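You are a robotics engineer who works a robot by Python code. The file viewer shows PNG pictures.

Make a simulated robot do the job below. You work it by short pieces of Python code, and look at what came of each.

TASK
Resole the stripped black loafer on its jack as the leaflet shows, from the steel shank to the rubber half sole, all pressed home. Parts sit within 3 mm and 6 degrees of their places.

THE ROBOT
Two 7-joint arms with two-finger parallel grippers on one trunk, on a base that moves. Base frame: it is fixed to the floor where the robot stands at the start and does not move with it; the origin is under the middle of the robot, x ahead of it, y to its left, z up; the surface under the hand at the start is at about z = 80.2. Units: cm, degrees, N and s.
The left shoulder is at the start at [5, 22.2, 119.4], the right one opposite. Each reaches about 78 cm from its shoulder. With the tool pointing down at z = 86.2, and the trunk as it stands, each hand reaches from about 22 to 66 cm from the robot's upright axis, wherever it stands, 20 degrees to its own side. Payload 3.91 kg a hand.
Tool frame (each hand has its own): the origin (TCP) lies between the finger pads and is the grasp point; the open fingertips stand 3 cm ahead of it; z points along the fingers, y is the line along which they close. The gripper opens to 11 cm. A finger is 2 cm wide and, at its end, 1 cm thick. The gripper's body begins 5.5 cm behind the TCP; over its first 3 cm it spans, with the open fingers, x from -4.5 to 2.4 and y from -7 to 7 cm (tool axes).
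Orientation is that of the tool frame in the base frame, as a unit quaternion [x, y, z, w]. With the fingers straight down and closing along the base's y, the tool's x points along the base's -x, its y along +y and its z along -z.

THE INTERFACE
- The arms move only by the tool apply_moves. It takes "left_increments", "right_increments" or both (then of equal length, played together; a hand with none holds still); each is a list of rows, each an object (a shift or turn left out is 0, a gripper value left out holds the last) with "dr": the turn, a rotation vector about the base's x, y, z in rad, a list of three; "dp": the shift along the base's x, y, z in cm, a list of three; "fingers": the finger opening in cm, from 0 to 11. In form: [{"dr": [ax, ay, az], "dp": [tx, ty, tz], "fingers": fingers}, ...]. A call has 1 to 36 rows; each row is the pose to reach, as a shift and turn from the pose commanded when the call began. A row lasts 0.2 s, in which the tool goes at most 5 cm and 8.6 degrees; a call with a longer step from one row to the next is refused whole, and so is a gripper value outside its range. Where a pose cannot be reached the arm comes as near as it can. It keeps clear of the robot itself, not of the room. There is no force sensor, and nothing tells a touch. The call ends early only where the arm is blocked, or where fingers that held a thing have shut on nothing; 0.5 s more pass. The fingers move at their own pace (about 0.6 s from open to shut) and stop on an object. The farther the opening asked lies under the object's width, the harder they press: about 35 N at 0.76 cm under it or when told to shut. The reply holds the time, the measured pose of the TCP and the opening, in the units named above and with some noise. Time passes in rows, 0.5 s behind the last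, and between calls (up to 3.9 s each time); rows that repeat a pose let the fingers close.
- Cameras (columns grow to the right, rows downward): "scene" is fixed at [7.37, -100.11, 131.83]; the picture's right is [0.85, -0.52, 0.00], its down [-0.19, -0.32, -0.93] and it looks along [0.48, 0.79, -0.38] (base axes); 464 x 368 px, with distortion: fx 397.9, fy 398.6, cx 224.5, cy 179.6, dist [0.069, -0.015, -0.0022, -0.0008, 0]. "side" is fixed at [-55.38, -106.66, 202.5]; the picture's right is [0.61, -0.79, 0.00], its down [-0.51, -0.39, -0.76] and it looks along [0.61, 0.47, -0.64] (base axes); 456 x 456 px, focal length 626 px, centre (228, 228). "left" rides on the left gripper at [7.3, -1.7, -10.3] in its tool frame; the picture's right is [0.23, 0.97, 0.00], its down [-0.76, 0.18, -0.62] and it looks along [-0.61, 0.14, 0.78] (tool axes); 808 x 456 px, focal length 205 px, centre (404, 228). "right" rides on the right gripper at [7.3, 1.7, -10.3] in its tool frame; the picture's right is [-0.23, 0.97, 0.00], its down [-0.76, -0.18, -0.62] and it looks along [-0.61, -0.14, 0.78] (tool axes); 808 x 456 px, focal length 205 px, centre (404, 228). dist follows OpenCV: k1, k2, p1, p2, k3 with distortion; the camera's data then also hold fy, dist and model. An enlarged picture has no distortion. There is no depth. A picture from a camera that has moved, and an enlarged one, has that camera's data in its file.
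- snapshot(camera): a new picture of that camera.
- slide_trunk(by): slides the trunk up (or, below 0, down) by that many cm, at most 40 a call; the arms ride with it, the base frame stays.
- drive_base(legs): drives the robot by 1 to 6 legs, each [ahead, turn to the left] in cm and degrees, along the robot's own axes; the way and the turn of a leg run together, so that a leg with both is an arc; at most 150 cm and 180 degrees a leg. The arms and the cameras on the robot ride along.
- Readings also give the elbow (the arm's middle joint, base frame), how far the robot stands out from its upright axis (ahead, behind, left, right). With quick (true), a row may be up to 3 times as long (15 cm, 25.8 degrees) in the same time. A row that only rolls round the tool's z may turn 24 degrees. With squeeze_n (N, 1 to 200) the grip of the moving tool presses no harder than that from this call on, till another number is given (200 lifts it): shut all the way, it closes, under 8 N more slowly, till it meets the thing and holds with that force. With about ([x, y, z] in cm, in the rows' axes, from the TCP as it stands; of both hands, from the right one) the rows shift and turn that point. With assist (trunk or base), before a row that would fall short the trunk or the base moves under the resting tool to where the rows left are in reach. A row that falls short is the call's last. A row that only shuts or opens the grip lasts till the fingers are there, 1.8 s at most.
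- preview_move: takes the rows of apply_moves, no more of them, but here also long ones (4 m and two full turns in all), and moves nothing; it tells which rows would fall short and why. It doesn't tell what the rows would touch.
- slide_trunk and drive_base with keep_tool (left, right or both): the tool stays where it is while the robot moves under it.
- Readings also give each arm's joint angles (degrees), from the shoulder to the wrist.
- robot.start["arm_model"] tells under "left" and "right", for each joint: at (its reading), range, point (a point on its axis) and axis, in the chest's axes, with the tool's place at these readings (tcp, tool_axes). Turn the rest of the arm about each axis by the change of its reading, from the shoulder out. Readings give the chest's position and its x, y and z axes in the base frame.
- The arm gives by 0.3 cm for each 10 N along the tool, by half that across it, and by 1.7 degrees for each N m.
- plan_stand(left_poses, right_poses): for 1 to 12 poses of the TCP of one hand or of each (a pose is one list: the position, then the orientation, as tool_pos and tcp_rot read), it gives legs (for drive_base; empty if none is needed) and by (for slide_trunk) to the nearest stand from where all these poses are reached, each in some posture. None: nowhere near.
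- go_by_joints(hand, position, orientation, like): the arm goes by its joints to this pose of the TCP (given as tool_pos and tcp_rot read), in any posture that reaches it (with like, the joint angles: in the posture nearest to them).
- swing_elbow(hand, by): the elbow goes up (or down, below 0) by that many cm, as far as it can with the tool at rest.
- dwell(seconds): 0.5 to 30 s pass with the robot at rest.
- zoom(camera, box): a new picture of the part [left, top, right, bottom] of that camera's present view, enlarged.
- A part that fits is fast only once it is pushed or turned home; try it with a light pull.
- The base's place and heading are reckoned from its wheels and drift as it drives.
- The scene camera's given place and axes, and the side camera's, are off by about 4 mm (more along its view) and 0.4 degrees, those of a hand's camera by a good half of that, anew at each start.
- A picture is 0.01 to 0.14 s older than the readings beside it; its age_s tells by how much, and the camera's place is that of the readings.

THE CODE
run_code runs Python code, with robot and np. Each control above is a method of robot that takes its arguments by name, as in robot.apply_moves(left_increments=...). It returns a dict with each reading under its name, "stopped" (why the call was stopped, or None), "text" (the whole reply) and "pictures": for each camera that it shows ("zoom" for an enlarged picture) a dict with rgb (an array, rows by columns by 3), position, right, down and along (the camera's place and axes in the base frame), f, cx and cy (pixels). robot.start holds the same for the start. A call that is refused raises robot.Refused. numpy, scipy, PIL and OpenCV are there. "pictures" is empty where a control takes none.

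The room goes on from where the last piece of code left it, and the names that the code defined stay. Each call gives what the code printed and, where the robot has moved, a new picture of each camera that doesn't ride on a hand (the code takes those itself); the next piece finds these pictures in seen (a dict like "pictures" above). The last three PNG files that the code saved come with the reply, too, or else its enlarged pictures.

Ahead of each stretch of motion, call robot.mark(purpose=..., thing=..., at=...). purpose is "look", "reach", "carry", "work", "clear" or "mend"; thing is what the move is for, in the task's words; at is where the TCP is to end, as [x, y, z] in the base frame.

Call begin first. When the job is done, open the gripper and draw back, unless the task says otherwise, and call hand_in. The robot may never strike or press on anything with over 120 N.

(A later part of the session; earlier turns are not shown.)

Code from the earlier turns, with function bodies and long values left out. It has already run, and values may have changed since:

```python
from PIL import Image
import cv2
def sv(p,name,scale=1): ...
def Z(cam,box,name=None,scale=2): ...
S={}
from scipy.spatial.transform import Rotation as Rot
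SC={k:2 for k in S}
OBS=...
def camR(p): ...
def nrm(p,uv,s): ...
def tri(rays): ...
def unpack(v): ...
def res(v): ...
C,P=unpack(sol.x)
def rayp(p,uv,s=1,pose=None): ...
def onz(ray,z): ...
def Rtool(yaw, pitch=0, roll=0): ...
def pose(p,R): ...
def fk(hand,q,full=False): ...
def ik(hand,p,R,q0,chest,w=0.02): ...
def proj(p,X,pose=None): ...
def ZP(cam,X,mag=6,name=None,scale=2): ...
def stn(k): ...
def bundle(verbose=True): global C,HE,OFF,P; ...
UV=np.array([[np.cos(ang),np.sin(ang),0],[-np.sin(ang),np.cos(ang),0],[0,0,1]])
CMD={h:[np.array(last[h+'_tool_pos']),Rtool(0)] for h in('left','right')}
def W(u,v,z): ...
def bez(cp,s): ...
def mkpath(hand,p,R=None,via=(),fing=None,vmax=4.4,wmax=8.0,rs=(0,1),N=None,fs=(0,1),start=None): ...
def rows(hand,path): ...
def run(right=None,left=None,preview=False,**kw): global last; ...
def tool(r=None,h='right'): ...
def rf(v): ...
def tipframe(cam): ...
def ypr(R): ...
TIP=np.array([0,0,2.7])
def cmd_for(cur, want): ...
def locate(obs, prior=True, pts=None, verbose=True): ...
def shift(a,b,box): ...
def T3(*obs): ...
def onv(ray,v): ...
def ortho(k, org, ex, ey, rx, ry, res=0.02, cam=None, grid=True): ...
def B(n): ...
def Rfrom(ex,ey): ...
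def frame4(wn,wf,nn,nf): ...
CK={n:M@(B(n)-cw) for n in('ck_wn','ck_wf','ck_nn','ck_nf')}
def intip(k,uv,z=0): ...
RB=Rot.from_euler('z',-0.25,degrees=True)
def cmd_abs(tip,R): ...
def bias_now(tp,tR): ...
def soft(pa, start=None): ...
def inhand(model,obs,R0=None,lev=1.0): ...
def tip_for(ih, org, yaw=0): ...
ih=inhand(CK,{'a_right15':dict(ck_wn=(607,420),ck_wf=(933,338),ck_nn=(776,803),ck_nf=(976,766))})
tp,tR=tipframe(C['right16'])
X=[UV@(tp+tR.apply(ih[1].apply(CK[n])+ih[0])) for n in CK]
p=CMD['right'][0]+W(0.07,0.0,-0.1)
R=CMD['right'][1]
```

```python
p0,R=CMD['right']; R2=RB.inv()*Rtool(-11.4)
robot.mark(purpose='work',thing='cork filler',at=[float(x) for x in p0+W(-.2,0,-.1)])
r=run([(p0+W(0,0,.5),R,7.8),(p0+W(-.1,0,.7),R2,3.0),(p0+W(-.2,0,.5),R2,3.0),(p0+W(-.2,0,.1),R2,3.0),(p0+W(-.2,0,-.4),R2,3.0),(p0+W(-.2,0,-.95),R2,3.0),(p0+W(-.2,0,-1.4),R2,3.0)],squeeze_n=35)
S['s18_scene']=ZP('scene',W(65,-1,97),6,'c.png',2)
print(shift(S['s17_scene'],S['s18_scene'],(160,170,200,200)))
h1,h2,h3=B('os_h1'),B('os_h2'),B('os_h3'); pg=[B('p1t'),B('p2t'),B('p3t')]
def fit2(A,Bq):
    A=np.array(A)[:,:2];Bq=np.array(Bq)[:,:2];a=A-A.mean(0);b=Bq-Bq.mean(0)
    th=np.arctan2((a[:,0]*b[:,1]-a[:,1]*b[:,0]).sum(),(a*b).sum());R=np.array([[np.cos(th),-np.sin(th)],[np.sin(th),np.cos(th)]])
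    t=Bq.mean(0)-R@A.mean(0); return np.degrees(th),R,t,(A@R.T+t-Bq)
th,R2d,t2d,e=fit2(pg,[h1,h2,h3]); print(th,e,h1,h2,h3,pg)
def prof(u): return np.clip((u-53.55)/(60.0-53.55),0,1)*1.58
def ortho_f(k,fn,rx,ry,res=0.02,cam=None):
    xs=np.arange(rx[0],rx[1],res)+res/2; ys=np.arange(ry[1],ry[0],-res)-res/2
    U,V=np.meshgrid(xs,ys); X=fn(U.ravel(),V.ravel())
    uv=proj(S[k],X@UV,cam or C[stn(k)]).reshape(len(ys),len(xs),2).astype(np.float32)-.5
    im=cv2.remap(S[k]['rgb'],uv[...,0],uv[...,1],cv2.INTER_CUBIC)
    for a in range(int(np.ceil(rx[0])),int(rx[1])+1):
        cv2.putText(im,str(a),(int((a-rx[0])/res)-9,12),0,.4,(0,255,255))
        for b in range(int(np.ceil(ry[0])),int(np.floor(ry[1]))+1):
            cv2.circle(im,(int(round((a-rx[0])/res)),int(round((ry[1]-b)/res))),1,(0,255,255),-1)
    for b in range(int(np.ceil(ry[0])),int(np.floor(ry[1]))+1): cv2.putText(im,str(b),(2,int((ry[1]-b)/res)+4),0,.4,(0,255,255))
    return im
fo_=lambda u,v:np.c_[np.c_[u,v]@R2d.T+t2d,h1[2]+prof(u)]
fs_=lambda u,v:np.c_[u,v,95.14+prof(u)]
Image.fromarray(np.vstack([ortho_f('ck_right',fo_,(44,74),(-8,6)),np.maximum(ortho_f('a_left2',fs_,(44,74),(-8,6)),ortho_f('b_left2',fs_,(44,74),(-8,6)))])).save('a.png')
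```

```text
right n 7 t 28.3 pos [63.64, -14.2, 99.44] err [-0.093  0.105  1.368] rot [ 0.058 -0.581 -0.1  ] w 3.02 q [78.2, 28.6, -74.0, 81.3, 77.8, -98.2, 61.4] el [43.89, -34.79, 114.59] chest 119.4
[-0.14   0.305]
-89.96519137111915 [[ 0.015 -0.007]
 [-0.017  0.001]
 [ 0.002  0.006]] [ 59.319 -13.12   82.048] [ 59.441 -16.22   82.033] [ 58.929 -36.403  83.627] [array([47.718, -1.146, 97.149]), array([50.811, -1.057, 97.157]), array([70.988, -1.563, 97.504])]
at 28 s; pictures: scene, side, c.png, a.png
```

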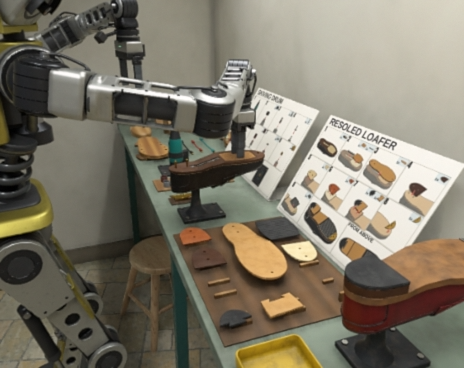

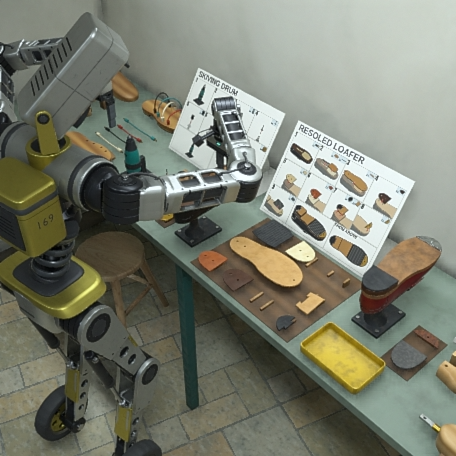

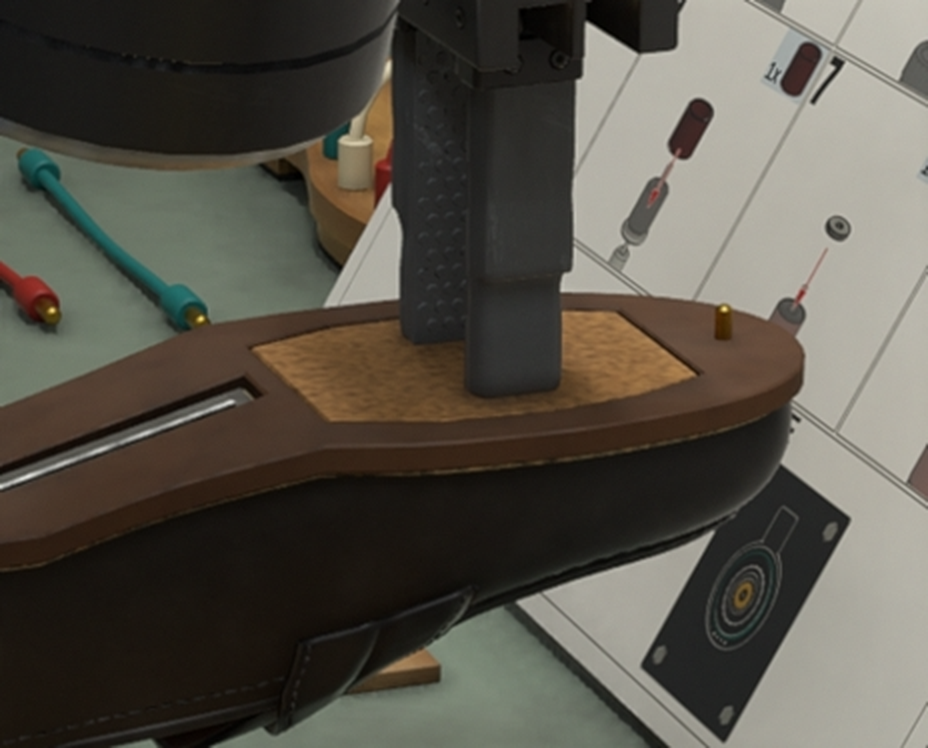

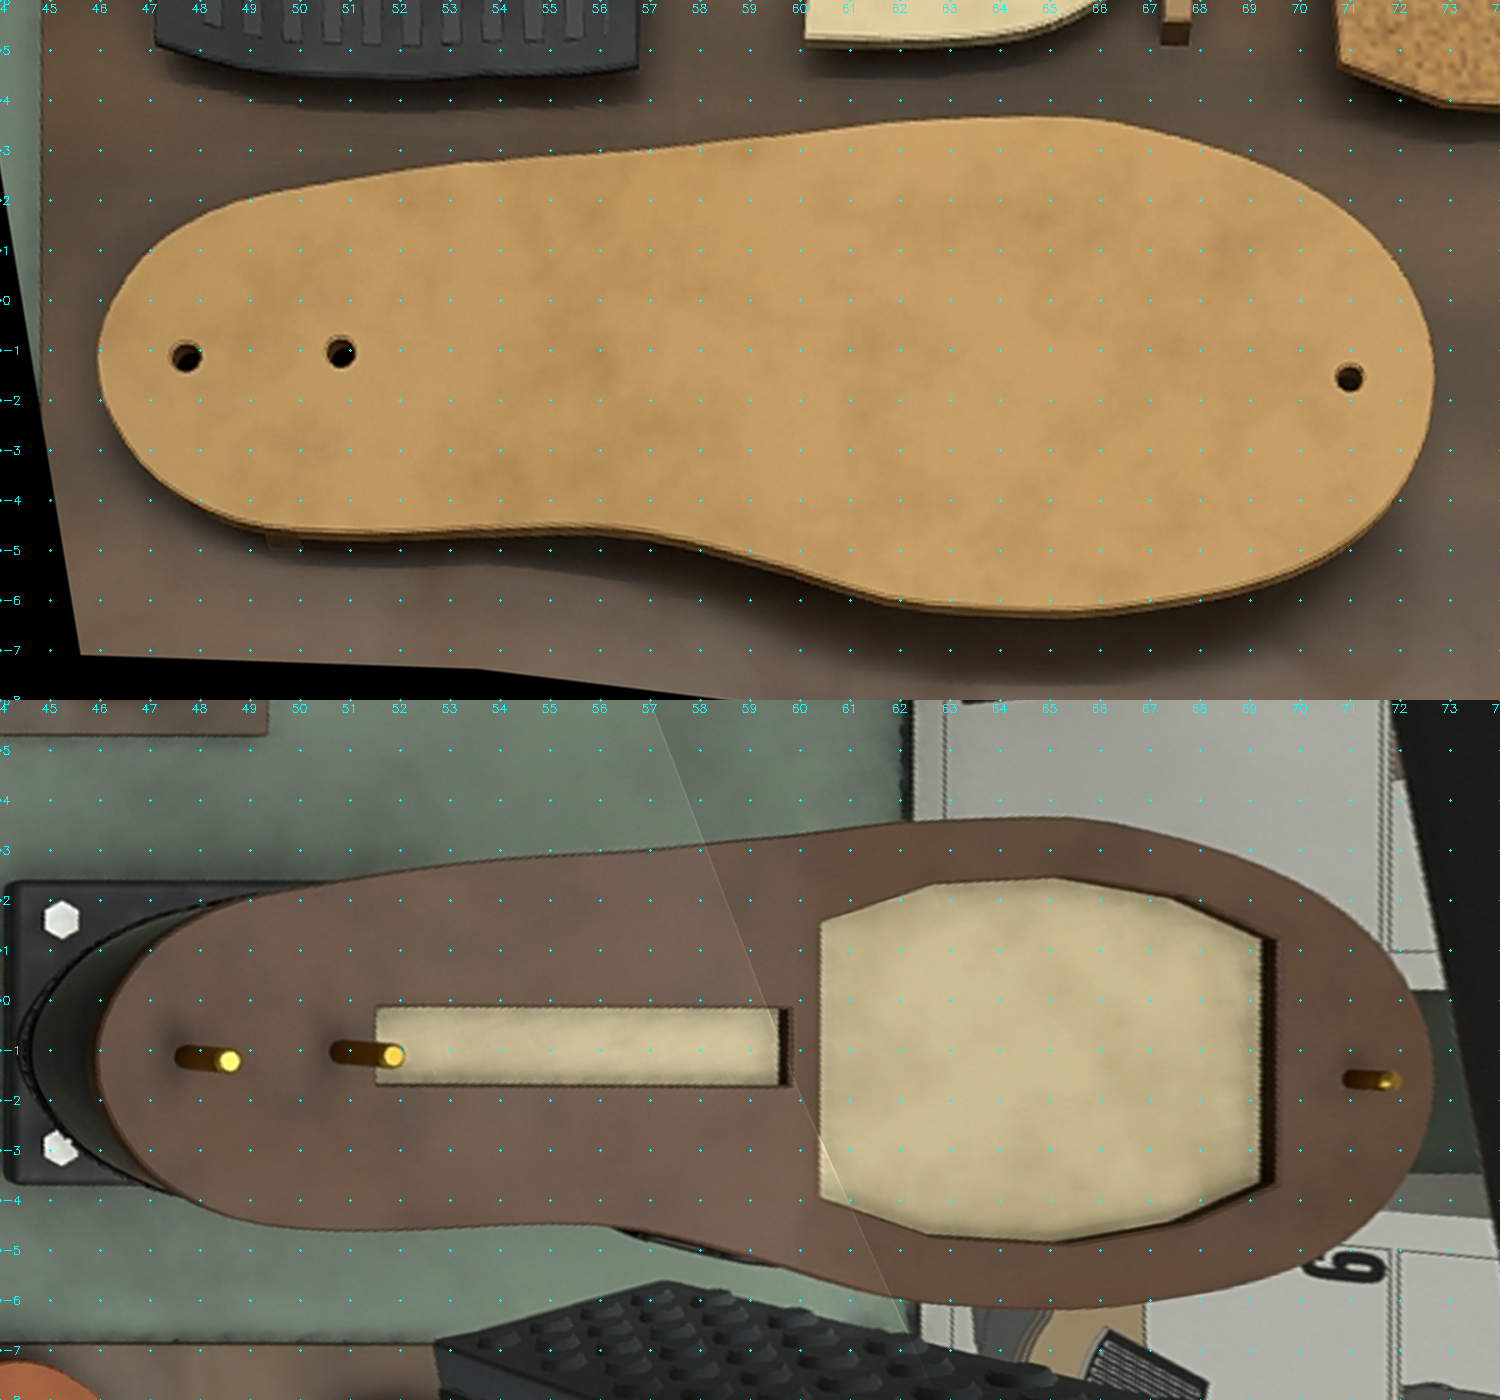

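```python
def edges(k,fn,us,vr,res=0.01):
    out=[]
    for u in us:
        vs=np.arange(vr[0],vr[1],res); acc=0
        for du in(-.08,0,.08):
            uv=proj(S[k],fn(np.full_like(vs,u+du),vs)@UV,C[stn(k)]).astype(np.float32)-.5
            acc=acc+cv2.remap(S[k]['rgb'].astype(np.float32),uv[None,:,0],uv[None,:,1],cv2.INTER_CUBIC)[0]
        from scipy.ndimage import gaussian_filter1d
        g=np.linalg.norm(gaussian_filter1d(acc,2,axis=0,order=1),axis=1); out.append(vs[g.argmax()])
    return np.array(out)
us=np.arange(50,58.1,.5); print(us)
for k,fn in(('a_left2',fs_),('lo_left',fs_),('b_right2',fo_)):
    a=edges(k,fn,us,(2,3.6));b=edges(k,fn,us,(-5.1,-4.0)); print(k);print(a);print(b);print(a-b)
a=rayp(S['li_scene'],(1068,799),3,C['scene']); print('lift',UV@tri([a,(P['dk_cf'],np.array([0,0,1.]))]),B('dk_cf'),B('dk_h2'),B('be1_a'))
```

```text
[50.  50.5 51.  51.5 52.  52.5 53.  53.5 54.  54.5 55.  55.5 56.  56.5 57.  57.5 58. ]
a_left2
[2.39 2.4  2.37 2.45 2.53 2.6  2.74 2.79 2.84 2.88 2.91 2.93 2.96 3.   3.04 3.08 3.13]
[-4.6  -4.63 -4.64 -4.64 -4.63 -4.61 -4.58 -4.56 -4.53 -4.51 -4.5  -4.51 -4.53 -4.68 -4.84 -4.97 -5.08]
[6.99 7.03 7.01 7.09 7.16 7.21 7.32 7.35 7.37 7.39 7.41 7.44 7.49 7.68 7.88 8.05 8.21]
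lo_left
[2.28 2.36 2.44 2.52 2.6  2.67 2.74 2.79 2.84 2.88 2.91 2.94 2.97 3.   3.03 3.09 3.14]
[-4.6  -4.63 -4.64 -4.64 -4.62 -4.6  -4.58 -4.55 -4.52 -4.63 -4.81 -4.96 -5.08 -5.07 -5.01 -4.7  -4.82]
[6.88 6.99 7.08 7.16 7.22 7.27 7.32 7.34 7.36 7.51 7.72 7.9  8.05 8.07 8.04 7.79 7.96]
b_right2
[2.02 2.05 2.02 2.02 2.02 2.   2.   2.   2.   2.   2.   2.   2.   2.   2.   2.   2.  ]
[-4.54 -4.65 -4.66 -4.62 -4.65 -4.62 -4.58 -4.51 -4.54 -4.53 -4.51 -4.5  -4.54 -4.58 -4.64 -4.78 -4.87]
[6.56 6.7  6.68 6.64 6.67 6.62 6.58 6.51 6.54 6.53 6.51 6.5  6.54 6.58 6.64 6.78 6.87]
lift [ 52.364 -27.694  81.583] [ 52.353 -27.69   81.849] [ 48.799 -25.064  81.93 ] [ 51.051 -36.928  81.481]
at 28 s; pictures: none, as the robot has not moved
```

```python
T,Rt=tool()
S['h_side']=ZP('side',T+[-3,0,9],5,'a.png',2);S['h_left18']=ZP('left',T+[-3,0,6],2,'b.png',1.5)
C['left18']=C['left15']
# overlay of tool-frame marks
def overlay(k,pts,name,s=2,cam=None):
    im=np.array(Image.fromarray(S[k]['rgb']).resize((int(S[k]['rgb'].shape[1]*s),int(S[k]['rgb'].shape[0]*s)),Image.LANCZOS))
    for X in pts:
        uv=proj(S[k],X,cam or C[stn(k)])*s
        if len(uv)==1: cv2.drawMarker(im,tuple(int(round(a-.5)) for a in uv[0]),(0,255,255),cv2.MARKER_CROSS,9,1)
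        else: cv2.polylines(im,[np.round((uv-.5)*16).astype(np.int32)],False,(0,255,255),1,cv2.LINE_AA,4)
    Image.fromarray(im).save(name)
cp=S['h_side']
g_=[T+Rt.apply([[x,1.8,-16],[x,1.8,-6]]) for x in(7.2,10)]+[T+Rt.apply([7.2,1.8,-10.3])]
overlay('h_side',g_,'a.png');overlay('h_left18',g_,'b.png',1.5)
```

```text
at 28 s; pictures: a.png, b.png
```

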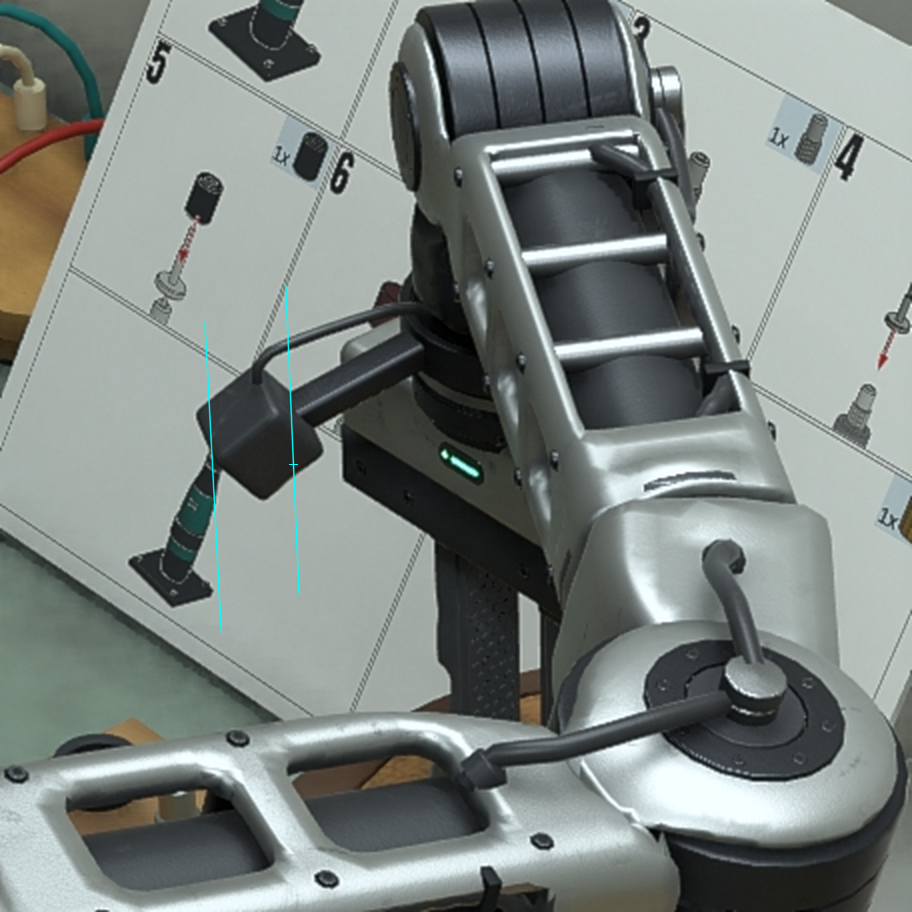

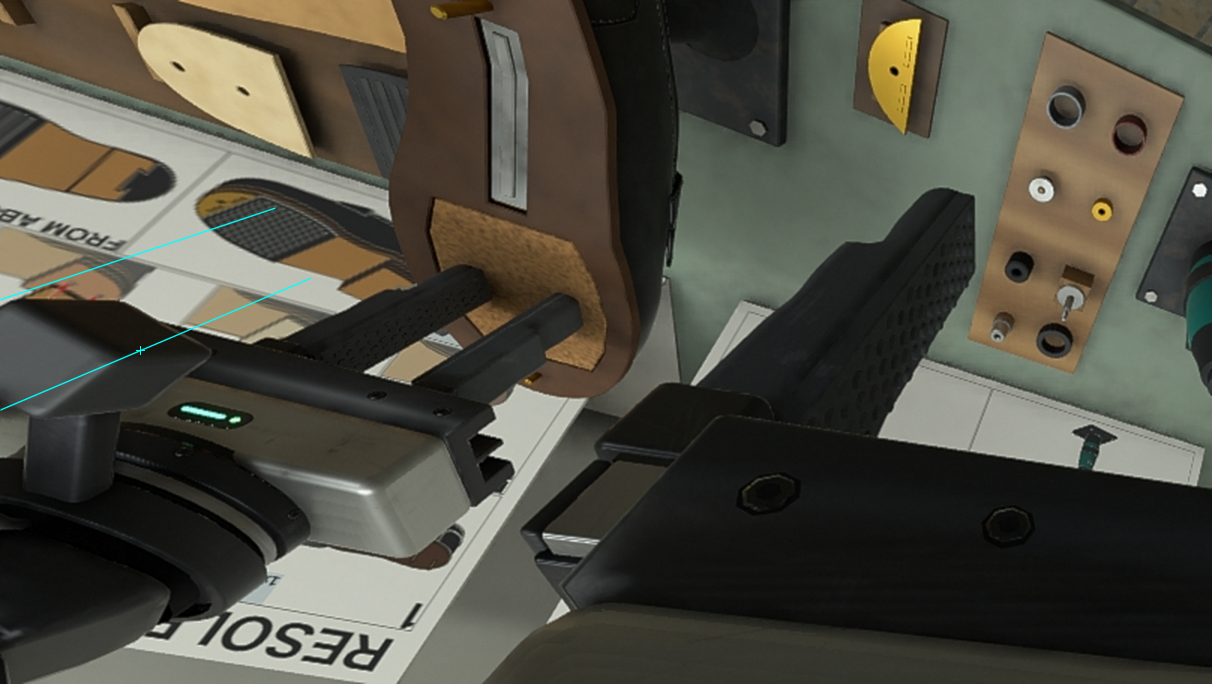

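```python
BIAS=W(-0.15,0.2,0.0); RB=Rot.from_euler('z',-0.3,degrees=True)
def BR(yaw,pitch=0,roll=0): return Rtool(-11.4+yaw,pitch,roll)
gb=fo_(np.array([54.9]),np.array([-0.8]))[0]; gb[2]=h1[2]+prof(55.9)-0.48-np.sin(np.radians(8)); print(gb)
gt=UV.T@gb; Rg=BR(th+2.4,8)
g,R=cmd_abs(gt,Rg); hov=g+W(0,-0.2,2.2)
p0,R0_=CMD['right']; up=(p0+W(0,0,3.3),R0_)
pa=[(up[0],R0_,None)]+soft(mkpath('right',hov,R,via=[up[0]+W(0,-3,4),hov+W(0,-1,16),hov+W(0,-1.5,7)],fing=8.5,rs=(.05,.9),fs=(.1,.7),start=up))
def camtrace(pa):
    print(np.array([np.r_[UV@(p+R.apply(TIP)),UV@(p+R.apply([10.2,1.8,-11.5]))] for p,R,f in pa]).round(1))
camtrace(pa)
robot.mark(purpose='reach',thing='outsole',at=[float(x) for x in g])
r=run(pa)
S['a_right19']=ZP('right',gt+W(0,1,0),1.5,'a.png');S['s19_scene']=ZP('scene',gt,5,'c.png',2)
```

```text
[ 59.684 -20.308  82.004]
[[ 65.3  -1.4  98.7  55.1   0.3 112.9]
 [ 65.2  -2.4  99.5  55.   -0.5 113.6]
 [ 65.   -3.6  99.9  54.9  -0.7 114.1]
 [ 64.5  -5.8 100.3  54.8  -1.4 114.3]
 [ 63.8  -8.4 100.2  54.7  -2.5 114.1]
 [ 63.1 -11.   99.7  54.7  -3.9 113.4]
 [ 62.4 -13.6  98.9  54.9  -5.2 112.4]
 [ 61.7 -15.9  97.6  55.3  -6.4 111. ]
 [ 61.1 -17.8  96.1  56.   -7.4 109.3]
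 [ 60.6 -19.3  94.3  56.8  -8.2 107.3]
 [ 60.3 -20.4  92.2  57.9  -8.7 105.2]
 [ 60.  -21.   90.1  59.2  -9.  102.9]
 [ 59.9 -21.2  87.8  60.6  -9.  100.5]
 [ 59.8 -21.   85.6  61.1  -8.8  98.3]
 [ 59.8 -20.8  84.5  61.1  -8.6  97.1]
 [ 59.8 -20.7  84.2  61.1  -8.6  96.8]]
right n 16 t 32.0 pos [54.44, -31.66, 86.89] err [-0.177  0.095  0.012] rot [ 0.109 -0.047 -0.03 ] w 8.54 q [58.2, 57.9, -74.8, 100.3, 66.4, -87.2, 140.7] el [32.4, -46.03, 110.76] chest 119.51
at 32 s; pictures: scene, side, a.png, c.png
```

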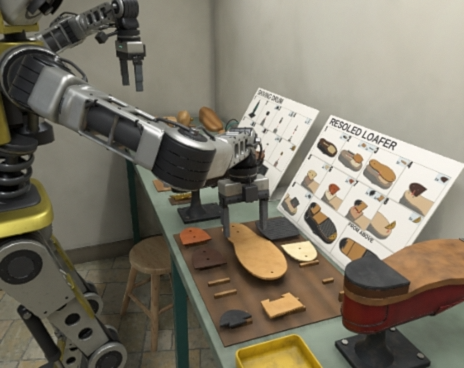

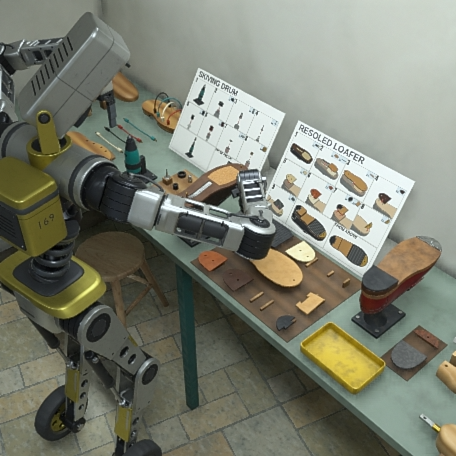

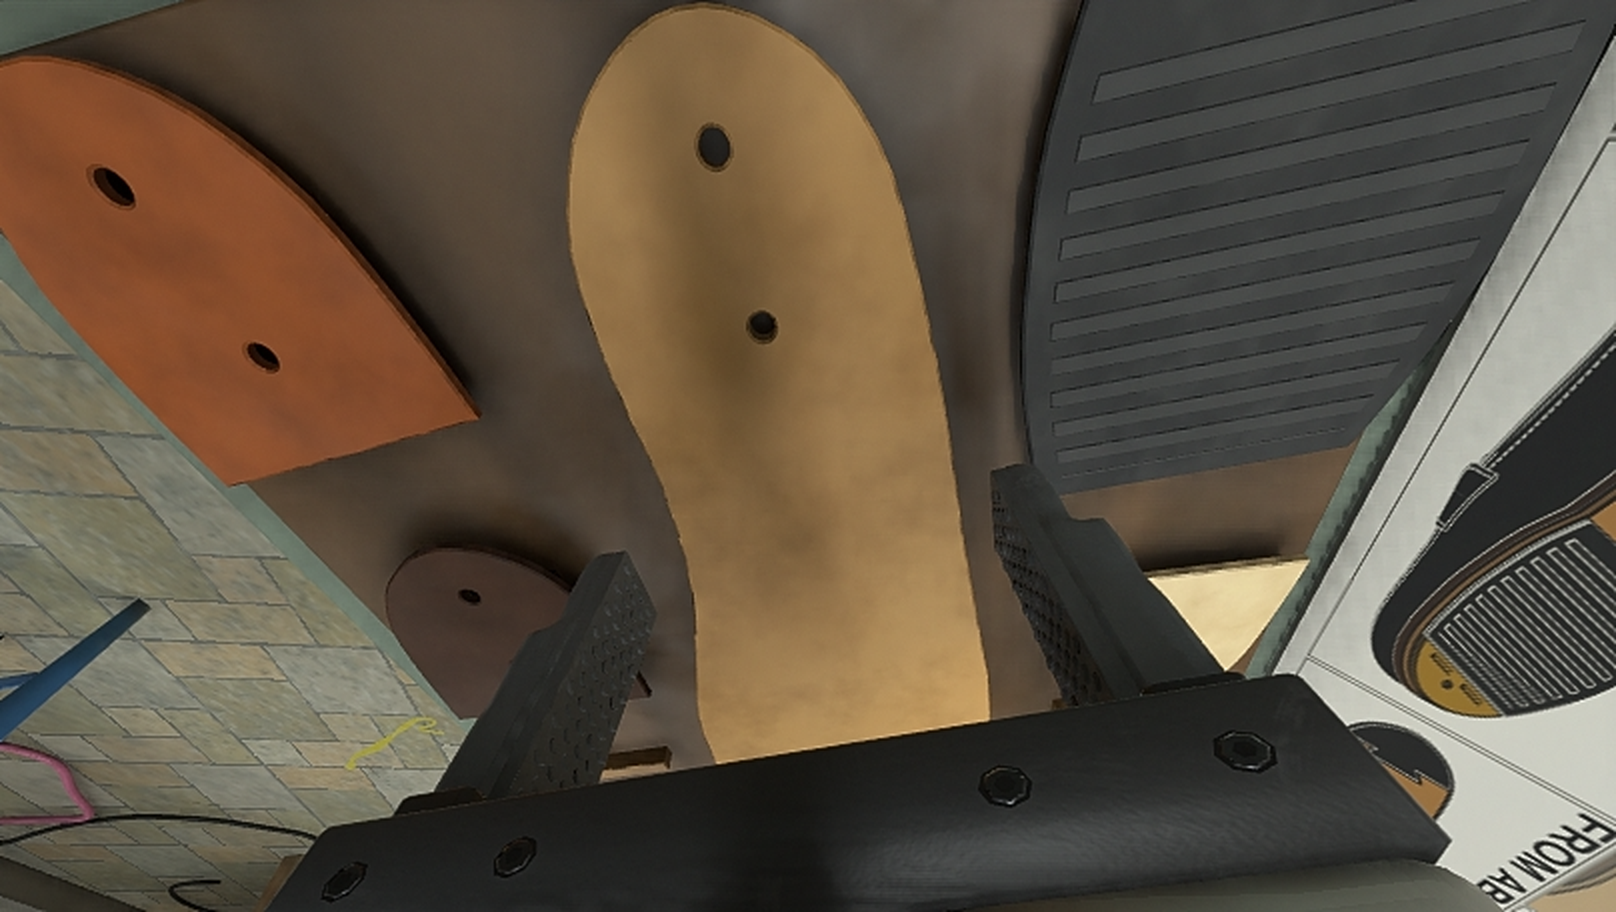

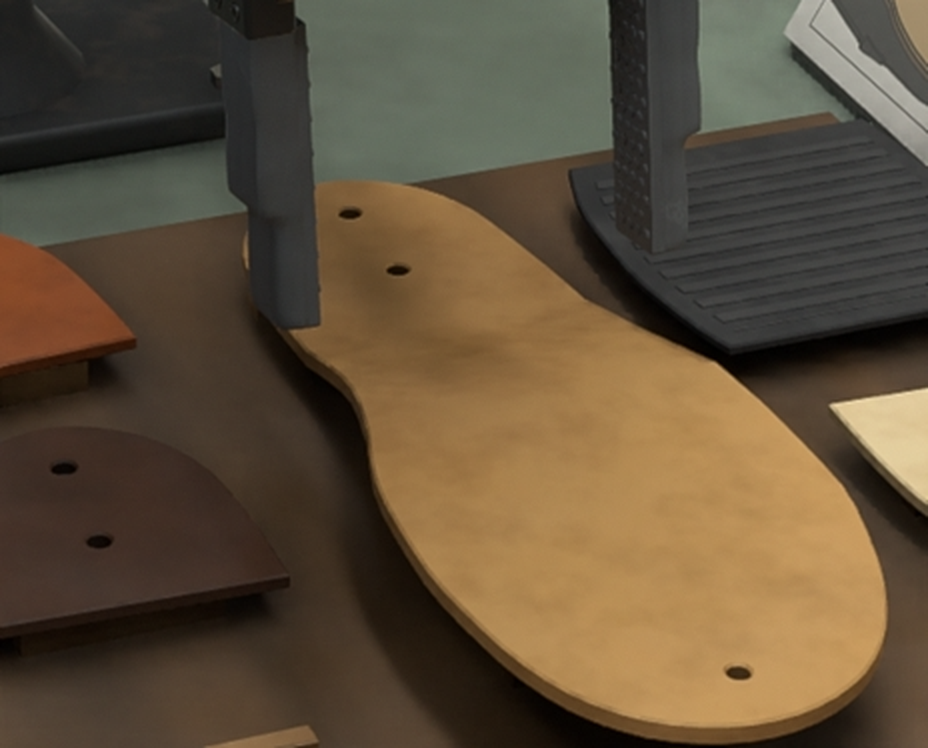

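```python
SC['a_right19']=2
OBS['a_right19']=dict(os_h1=(713,147),os_h2=(762,327),or_h1=(111,187),or_h2=(262,357),dk_h1=(468,597),or_cn=(227,486),or_cf=(474,418),hs_rf=(1350,444))
C['right19']=locate({'a_right19':OBS['a_right19']})
tp,tR=tipframe(C['right19']); print(UV@tp,ypr(tR),ypr(Rg)); bias_now(tp,tR)
p,R=cmd_for((tp,tR),(gt,Rg)); print(UV@(p-g))
if np.linalg.norm(p-g)<0.3:
    r=run(soft(mkpath('right',(p+g)/2,R,N=2,fing=8.1)))
    S['a_right20']=ZP('right',gt+W(0,2.5,0),1.5,'a.png')
```

```text
loc d [-0.026 -0.017 -0.013] [ 0.046 -0.033 -0.079] res {'os_h1': 0.4, 'os_h2': 0.3, 'or_h1': 1.0, 'or_h2': 1.8, 'dk_h1': 2.0, 'or_cn': 1.8, 'or_cf': 3.8, 'hs_rf': 1.2}
[ 59.571 -20.615  84.149] [-98.856   7.836   0.047] [-98.965   8.      0.   ]
bias [-0.263  0.093 -0.055] [ 0.166 -0.039 -0.185]
[0.116 0.115 0.054]
right n 3 t 33.0 pos [54.51, -31.27, 84.64] err [-0.215  0.244 -0.065] rot [ 0.264 -0.119  0.085] w 8.2 q [58.0, 56.6, -77.7, 98.1, 65.5, -84.0, 141.0] el [32.56, -46.14, 110.09] chest 119.41
at 33 s; pictures: scene, side, a.png
```

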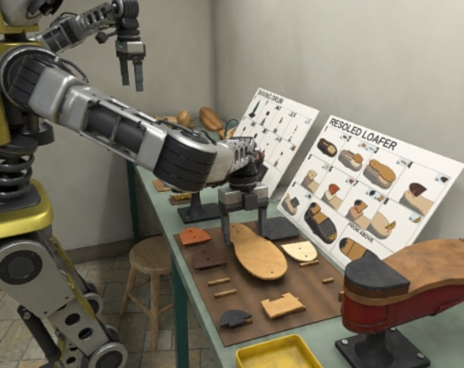

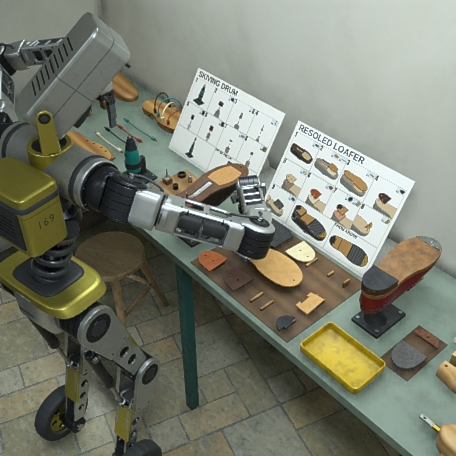

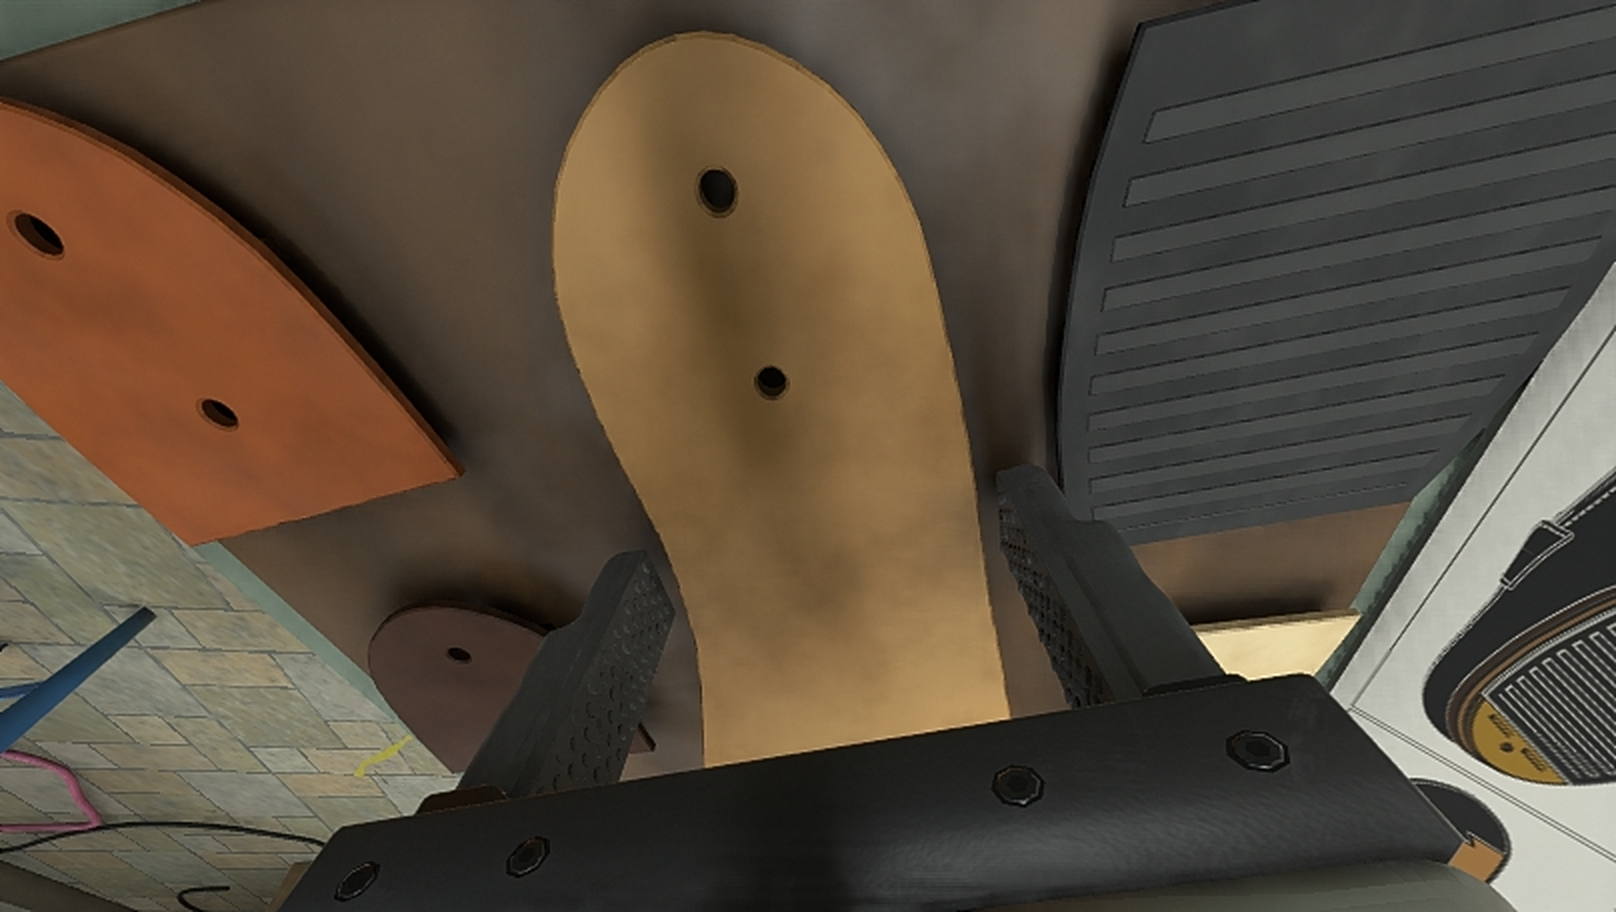

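```python
C['right20']=locate({'a_right20':dict(os_h1=(716,192),os_h2=(771,383),or_h1=(35,234),or_h2=(217,414),dk_h1=(458,655),or_cn=(191,545))})
tp,tR=tipframe(C['right20']); print(UV@(tp-gt),ypr(tR)); bias_now(tp,tR)
d=gt-tp
if np.linalg.norm(d)<.25:
    p=CMD['right'][0]+d;R=CMD['right'][1]
    r=run([(p,R,None),(p,R,0.0)],squeeze_n=35)
    S['a_right21']=ZP('right',gt+W(0,2.5,0),2,'a.png');S['s21_scene']=ZP('scene',gt+W(0,-3,0),5,'c.png',2)
```

```text
loc d [-0.022  0.041  0.064] [ 0.016  0.014 -0.004] res {'os_h1': 0.3, 'os_h2': 1.0, 'or_h1': 0.8, 'or_h2': 0.2, 'dk_h1': 0.3, 'or_cn': 1.2}
[-0.03  -0.019  0.031] [-98.711   7.898   0.067]
bias [-0.235  0.131  0.003] [ 0.27  -0.101  0.079]
right n 2 t 34.1 pos [54.67, -31.3, 84.72] err [-0.088  0.201  0.046] rot [-0.054  0.039 -0.334] w 7.45 q [58.1, 56.2, -77.7, 97.7, 65.4, -84.6, 141.4] el [32.86, -45.95, 109.86] chest 119.41
at 34 s; pictures: scene, side, a.png, c.png
```

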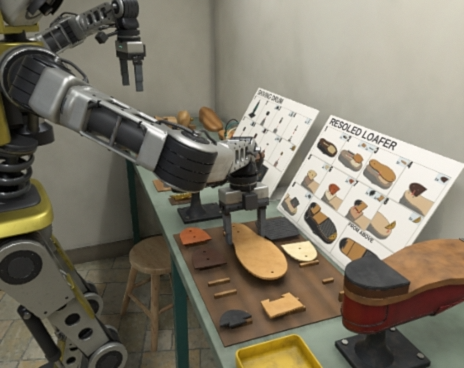

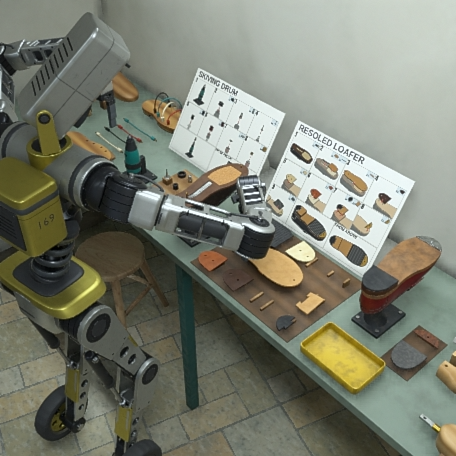

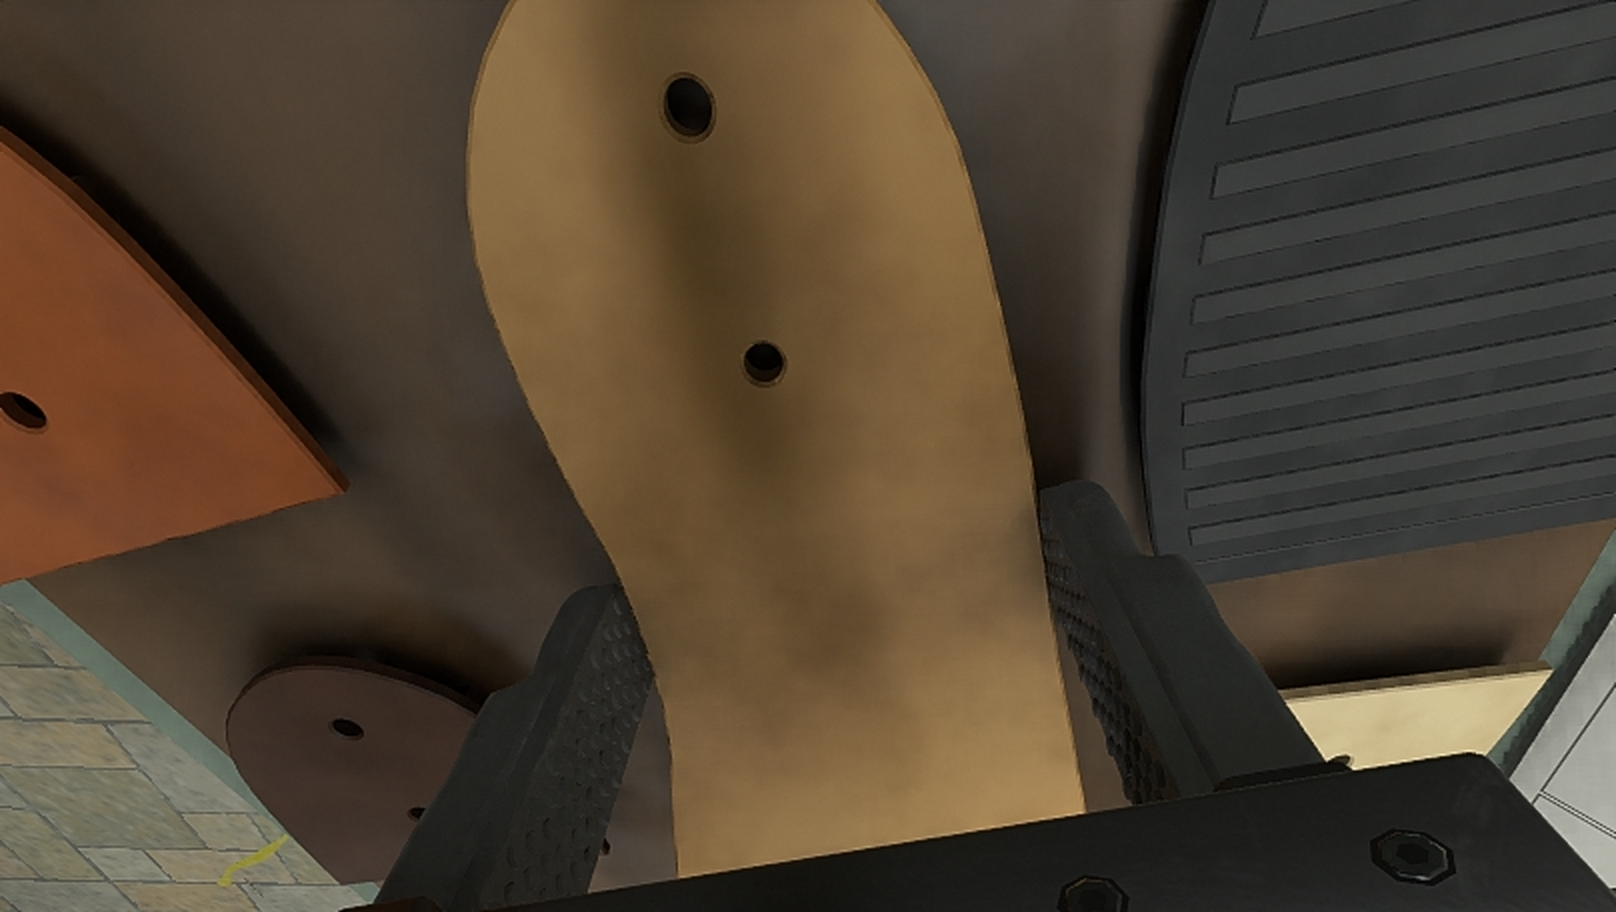

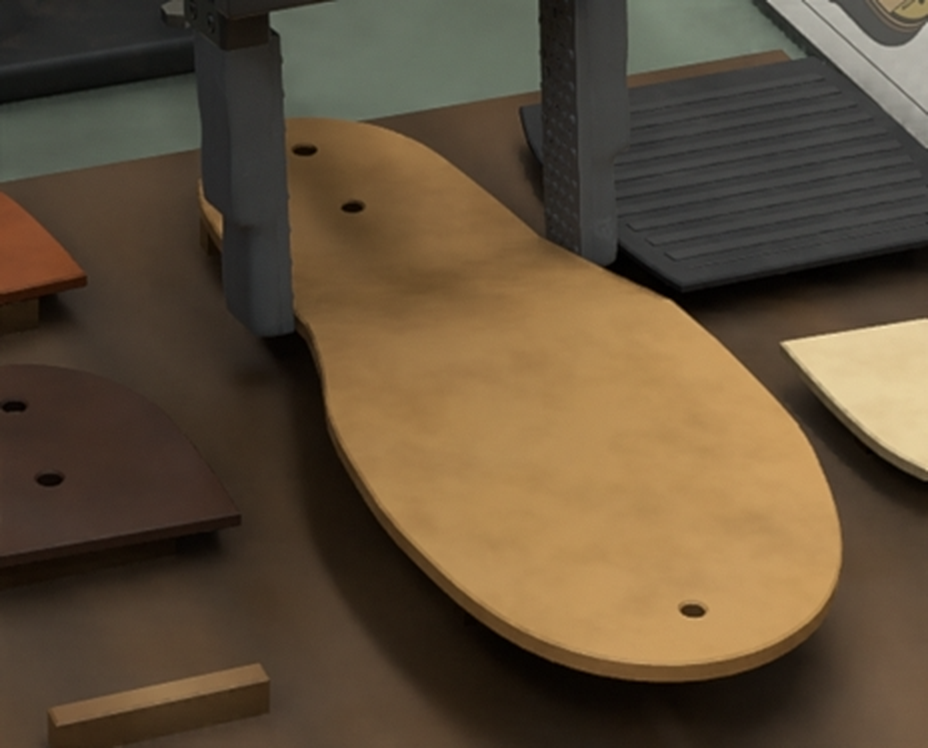

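```python
tt=W(54.9,-0.8,95.6); g,R=cmd_abs(tt,BR(2.4,8)); hov=g+[0,0,3.0]
p0,R0_=CMD['right']
pa=soft(mkpath('right',hov,R,via=[p0+W(0,-1,12),p0+W(-3,-4,26),hov+W(0,-3,6)],rs=(.1,.9)))
print(np.array([np.r_[UV@(p+R.apply(TIP)),UV@(p+R.apply([10.2,1.8,-11.5])),UV@(p+R.apply([9,0,1.8])),UV@(p+R.apply([-17.5,-1.5,4]))] for p,R,f in pa]).round(1))
robot.mark(purpose='carry',thing='outsole',at=[float(x) for x in g])
r=run(pa[:2])
S['a_right22']=Z('right',[202,0,606,228],'a.png',1);S['s22_scene']=ZP('scene',gt+W(0,-3,3),4,'c.png',2)
```

```text
[[ 59.9 -20.6  83.4  61.2  -8.4  96.   59.5 -11.5  83.   59.2 -38.1  84.6]
 [ 59.8 -20.8  86.1  61.1  -8.6  98.7  59.4 -11.8  85.7  59.1 -38.4  87.3]
 [ 59.6 -21.   89.4  59.5  -8.8 102.   58.2 -12.1  89.   60.8 -38.5  90.6]
 [ 59.3 -21.   92.4  57.7  -8.8 105.   56.8 -12.3  92.   62.7 -38.2  93.6]
 [ 58.9 -20.6  95.1  55.7  -8.8 107.8  55.3 -12.3  94.8  64.6 -37.3  96.3]
 [ 58.5 -19.9  97.5  53.8  -8.6 110.2  53.8 -12.2  97.2  66.2 -35.7  98.7]
 [ 58.  -18.8  99.6  51.9  -8.2 112.2  52.4 -11.7  99.2  67.8 -33.4 100.7]
 [ 57.5 -17.3 101.1  50.1  -7.5 113.8  51.  -11.  100.8  69.1 -30.5 102.3]
 [ 57.  -15.4 102.3  48.4  -6.7 114.9  49.8 -10.  101.9  70.2 -27.  103.4]
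 [ 56.6 -13.2 102.9  46.9  -5.7 115.5  48.7  -8.8 102.6  71.2 -23.  104.1]
 [ 56.2 -10.7 103.1  45.6  -4.6 115.7  47.8  -7.4 102.7  71.9 -18.6 104.3]
 [ 55.8  -8.2 102.8  44.5  -3.5 115.5  47.   -6.  102.5  72.4 -14.  104. ]
 [ 55.5  -5.8 102.2  43.7  -2.6 114.8  46.5  -4.7 101.8  72.7  -9.3 103.3]
 [ 55.2  -3.6 101.1  43.1  -1.9 113.8  46.2  -3.7 100.7  72.8  -4.8 102.3]
 [ 55.1  -1.8  99.7  42.9  -0.6 112.4  46.1  -2.2  99.3  72.6  -2.5 100.9]
 [ 55.1  -1.2  98.8  42.9   0.1 111.5  46.   -1.6  98.5  72.6  -1.8 100. ]
 [ 55.   -1.   98.6  42.9   0.2 111.2  46.   -1.4  98.2  72.6  -1.7  99.7]]
right n 2 t 35.0 pos [54.56, -31.69, 88.83] err [-0.009  0.146  0.071] rot [ 0.107  0.027 -0.335] w 7.45 q [61.1, 58.8, -75.0, 102.1, 68.5, -89.9, 141.6] el [32.43, -46.88, 111.72] chest 119.41
at 35 s; pictures: scene, side, a.png, c.png
```

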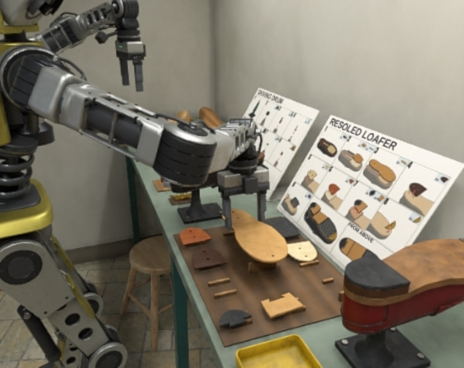

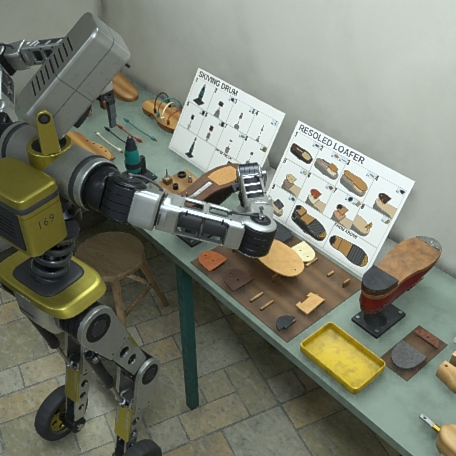

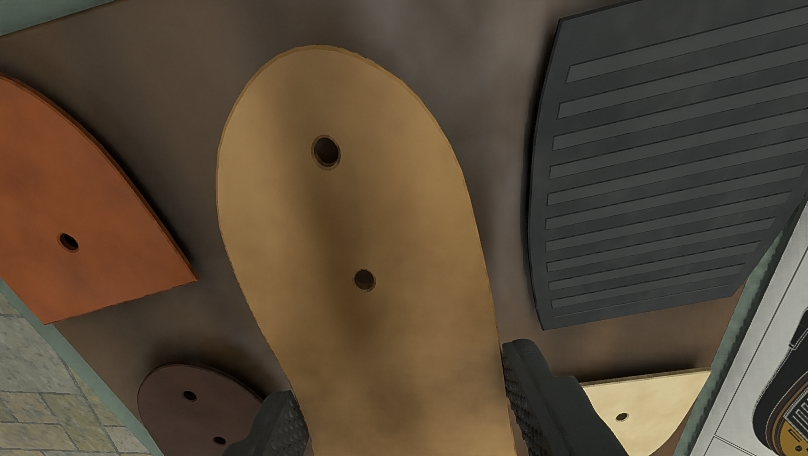

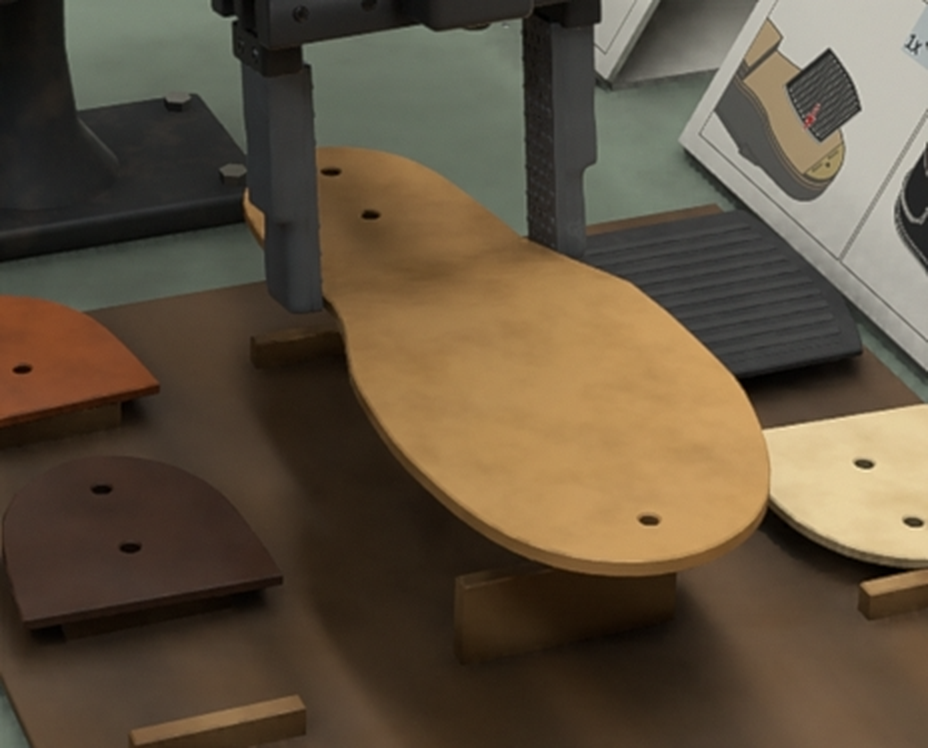

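```python
r=run(pa[2:])
S['a_right23']=Z('right',[135,0,673,304],'a.png');S['a_left23']=ZP('left',W(56,-1,98),2.1,'b.png');S['s23_scene']=ZP('scene',W(59,-1,98),4.2,'c.png',3);SC['s23_scene']=3
```

```text
right n 15 t 38.5 pos [53.26, -11.71, 101.14] err [-0.135  0.094 -0.134] rot [-0.09  -0.042  0.073] w 7.45 q [79.5, 36.6, -77.0, 114.6, 76.8, -98.8, 83.8] el [41.98, -38.46, 115.01] chest 119.54
at 39 s; pictures: scene, side, a.png, b.png, c.png
```

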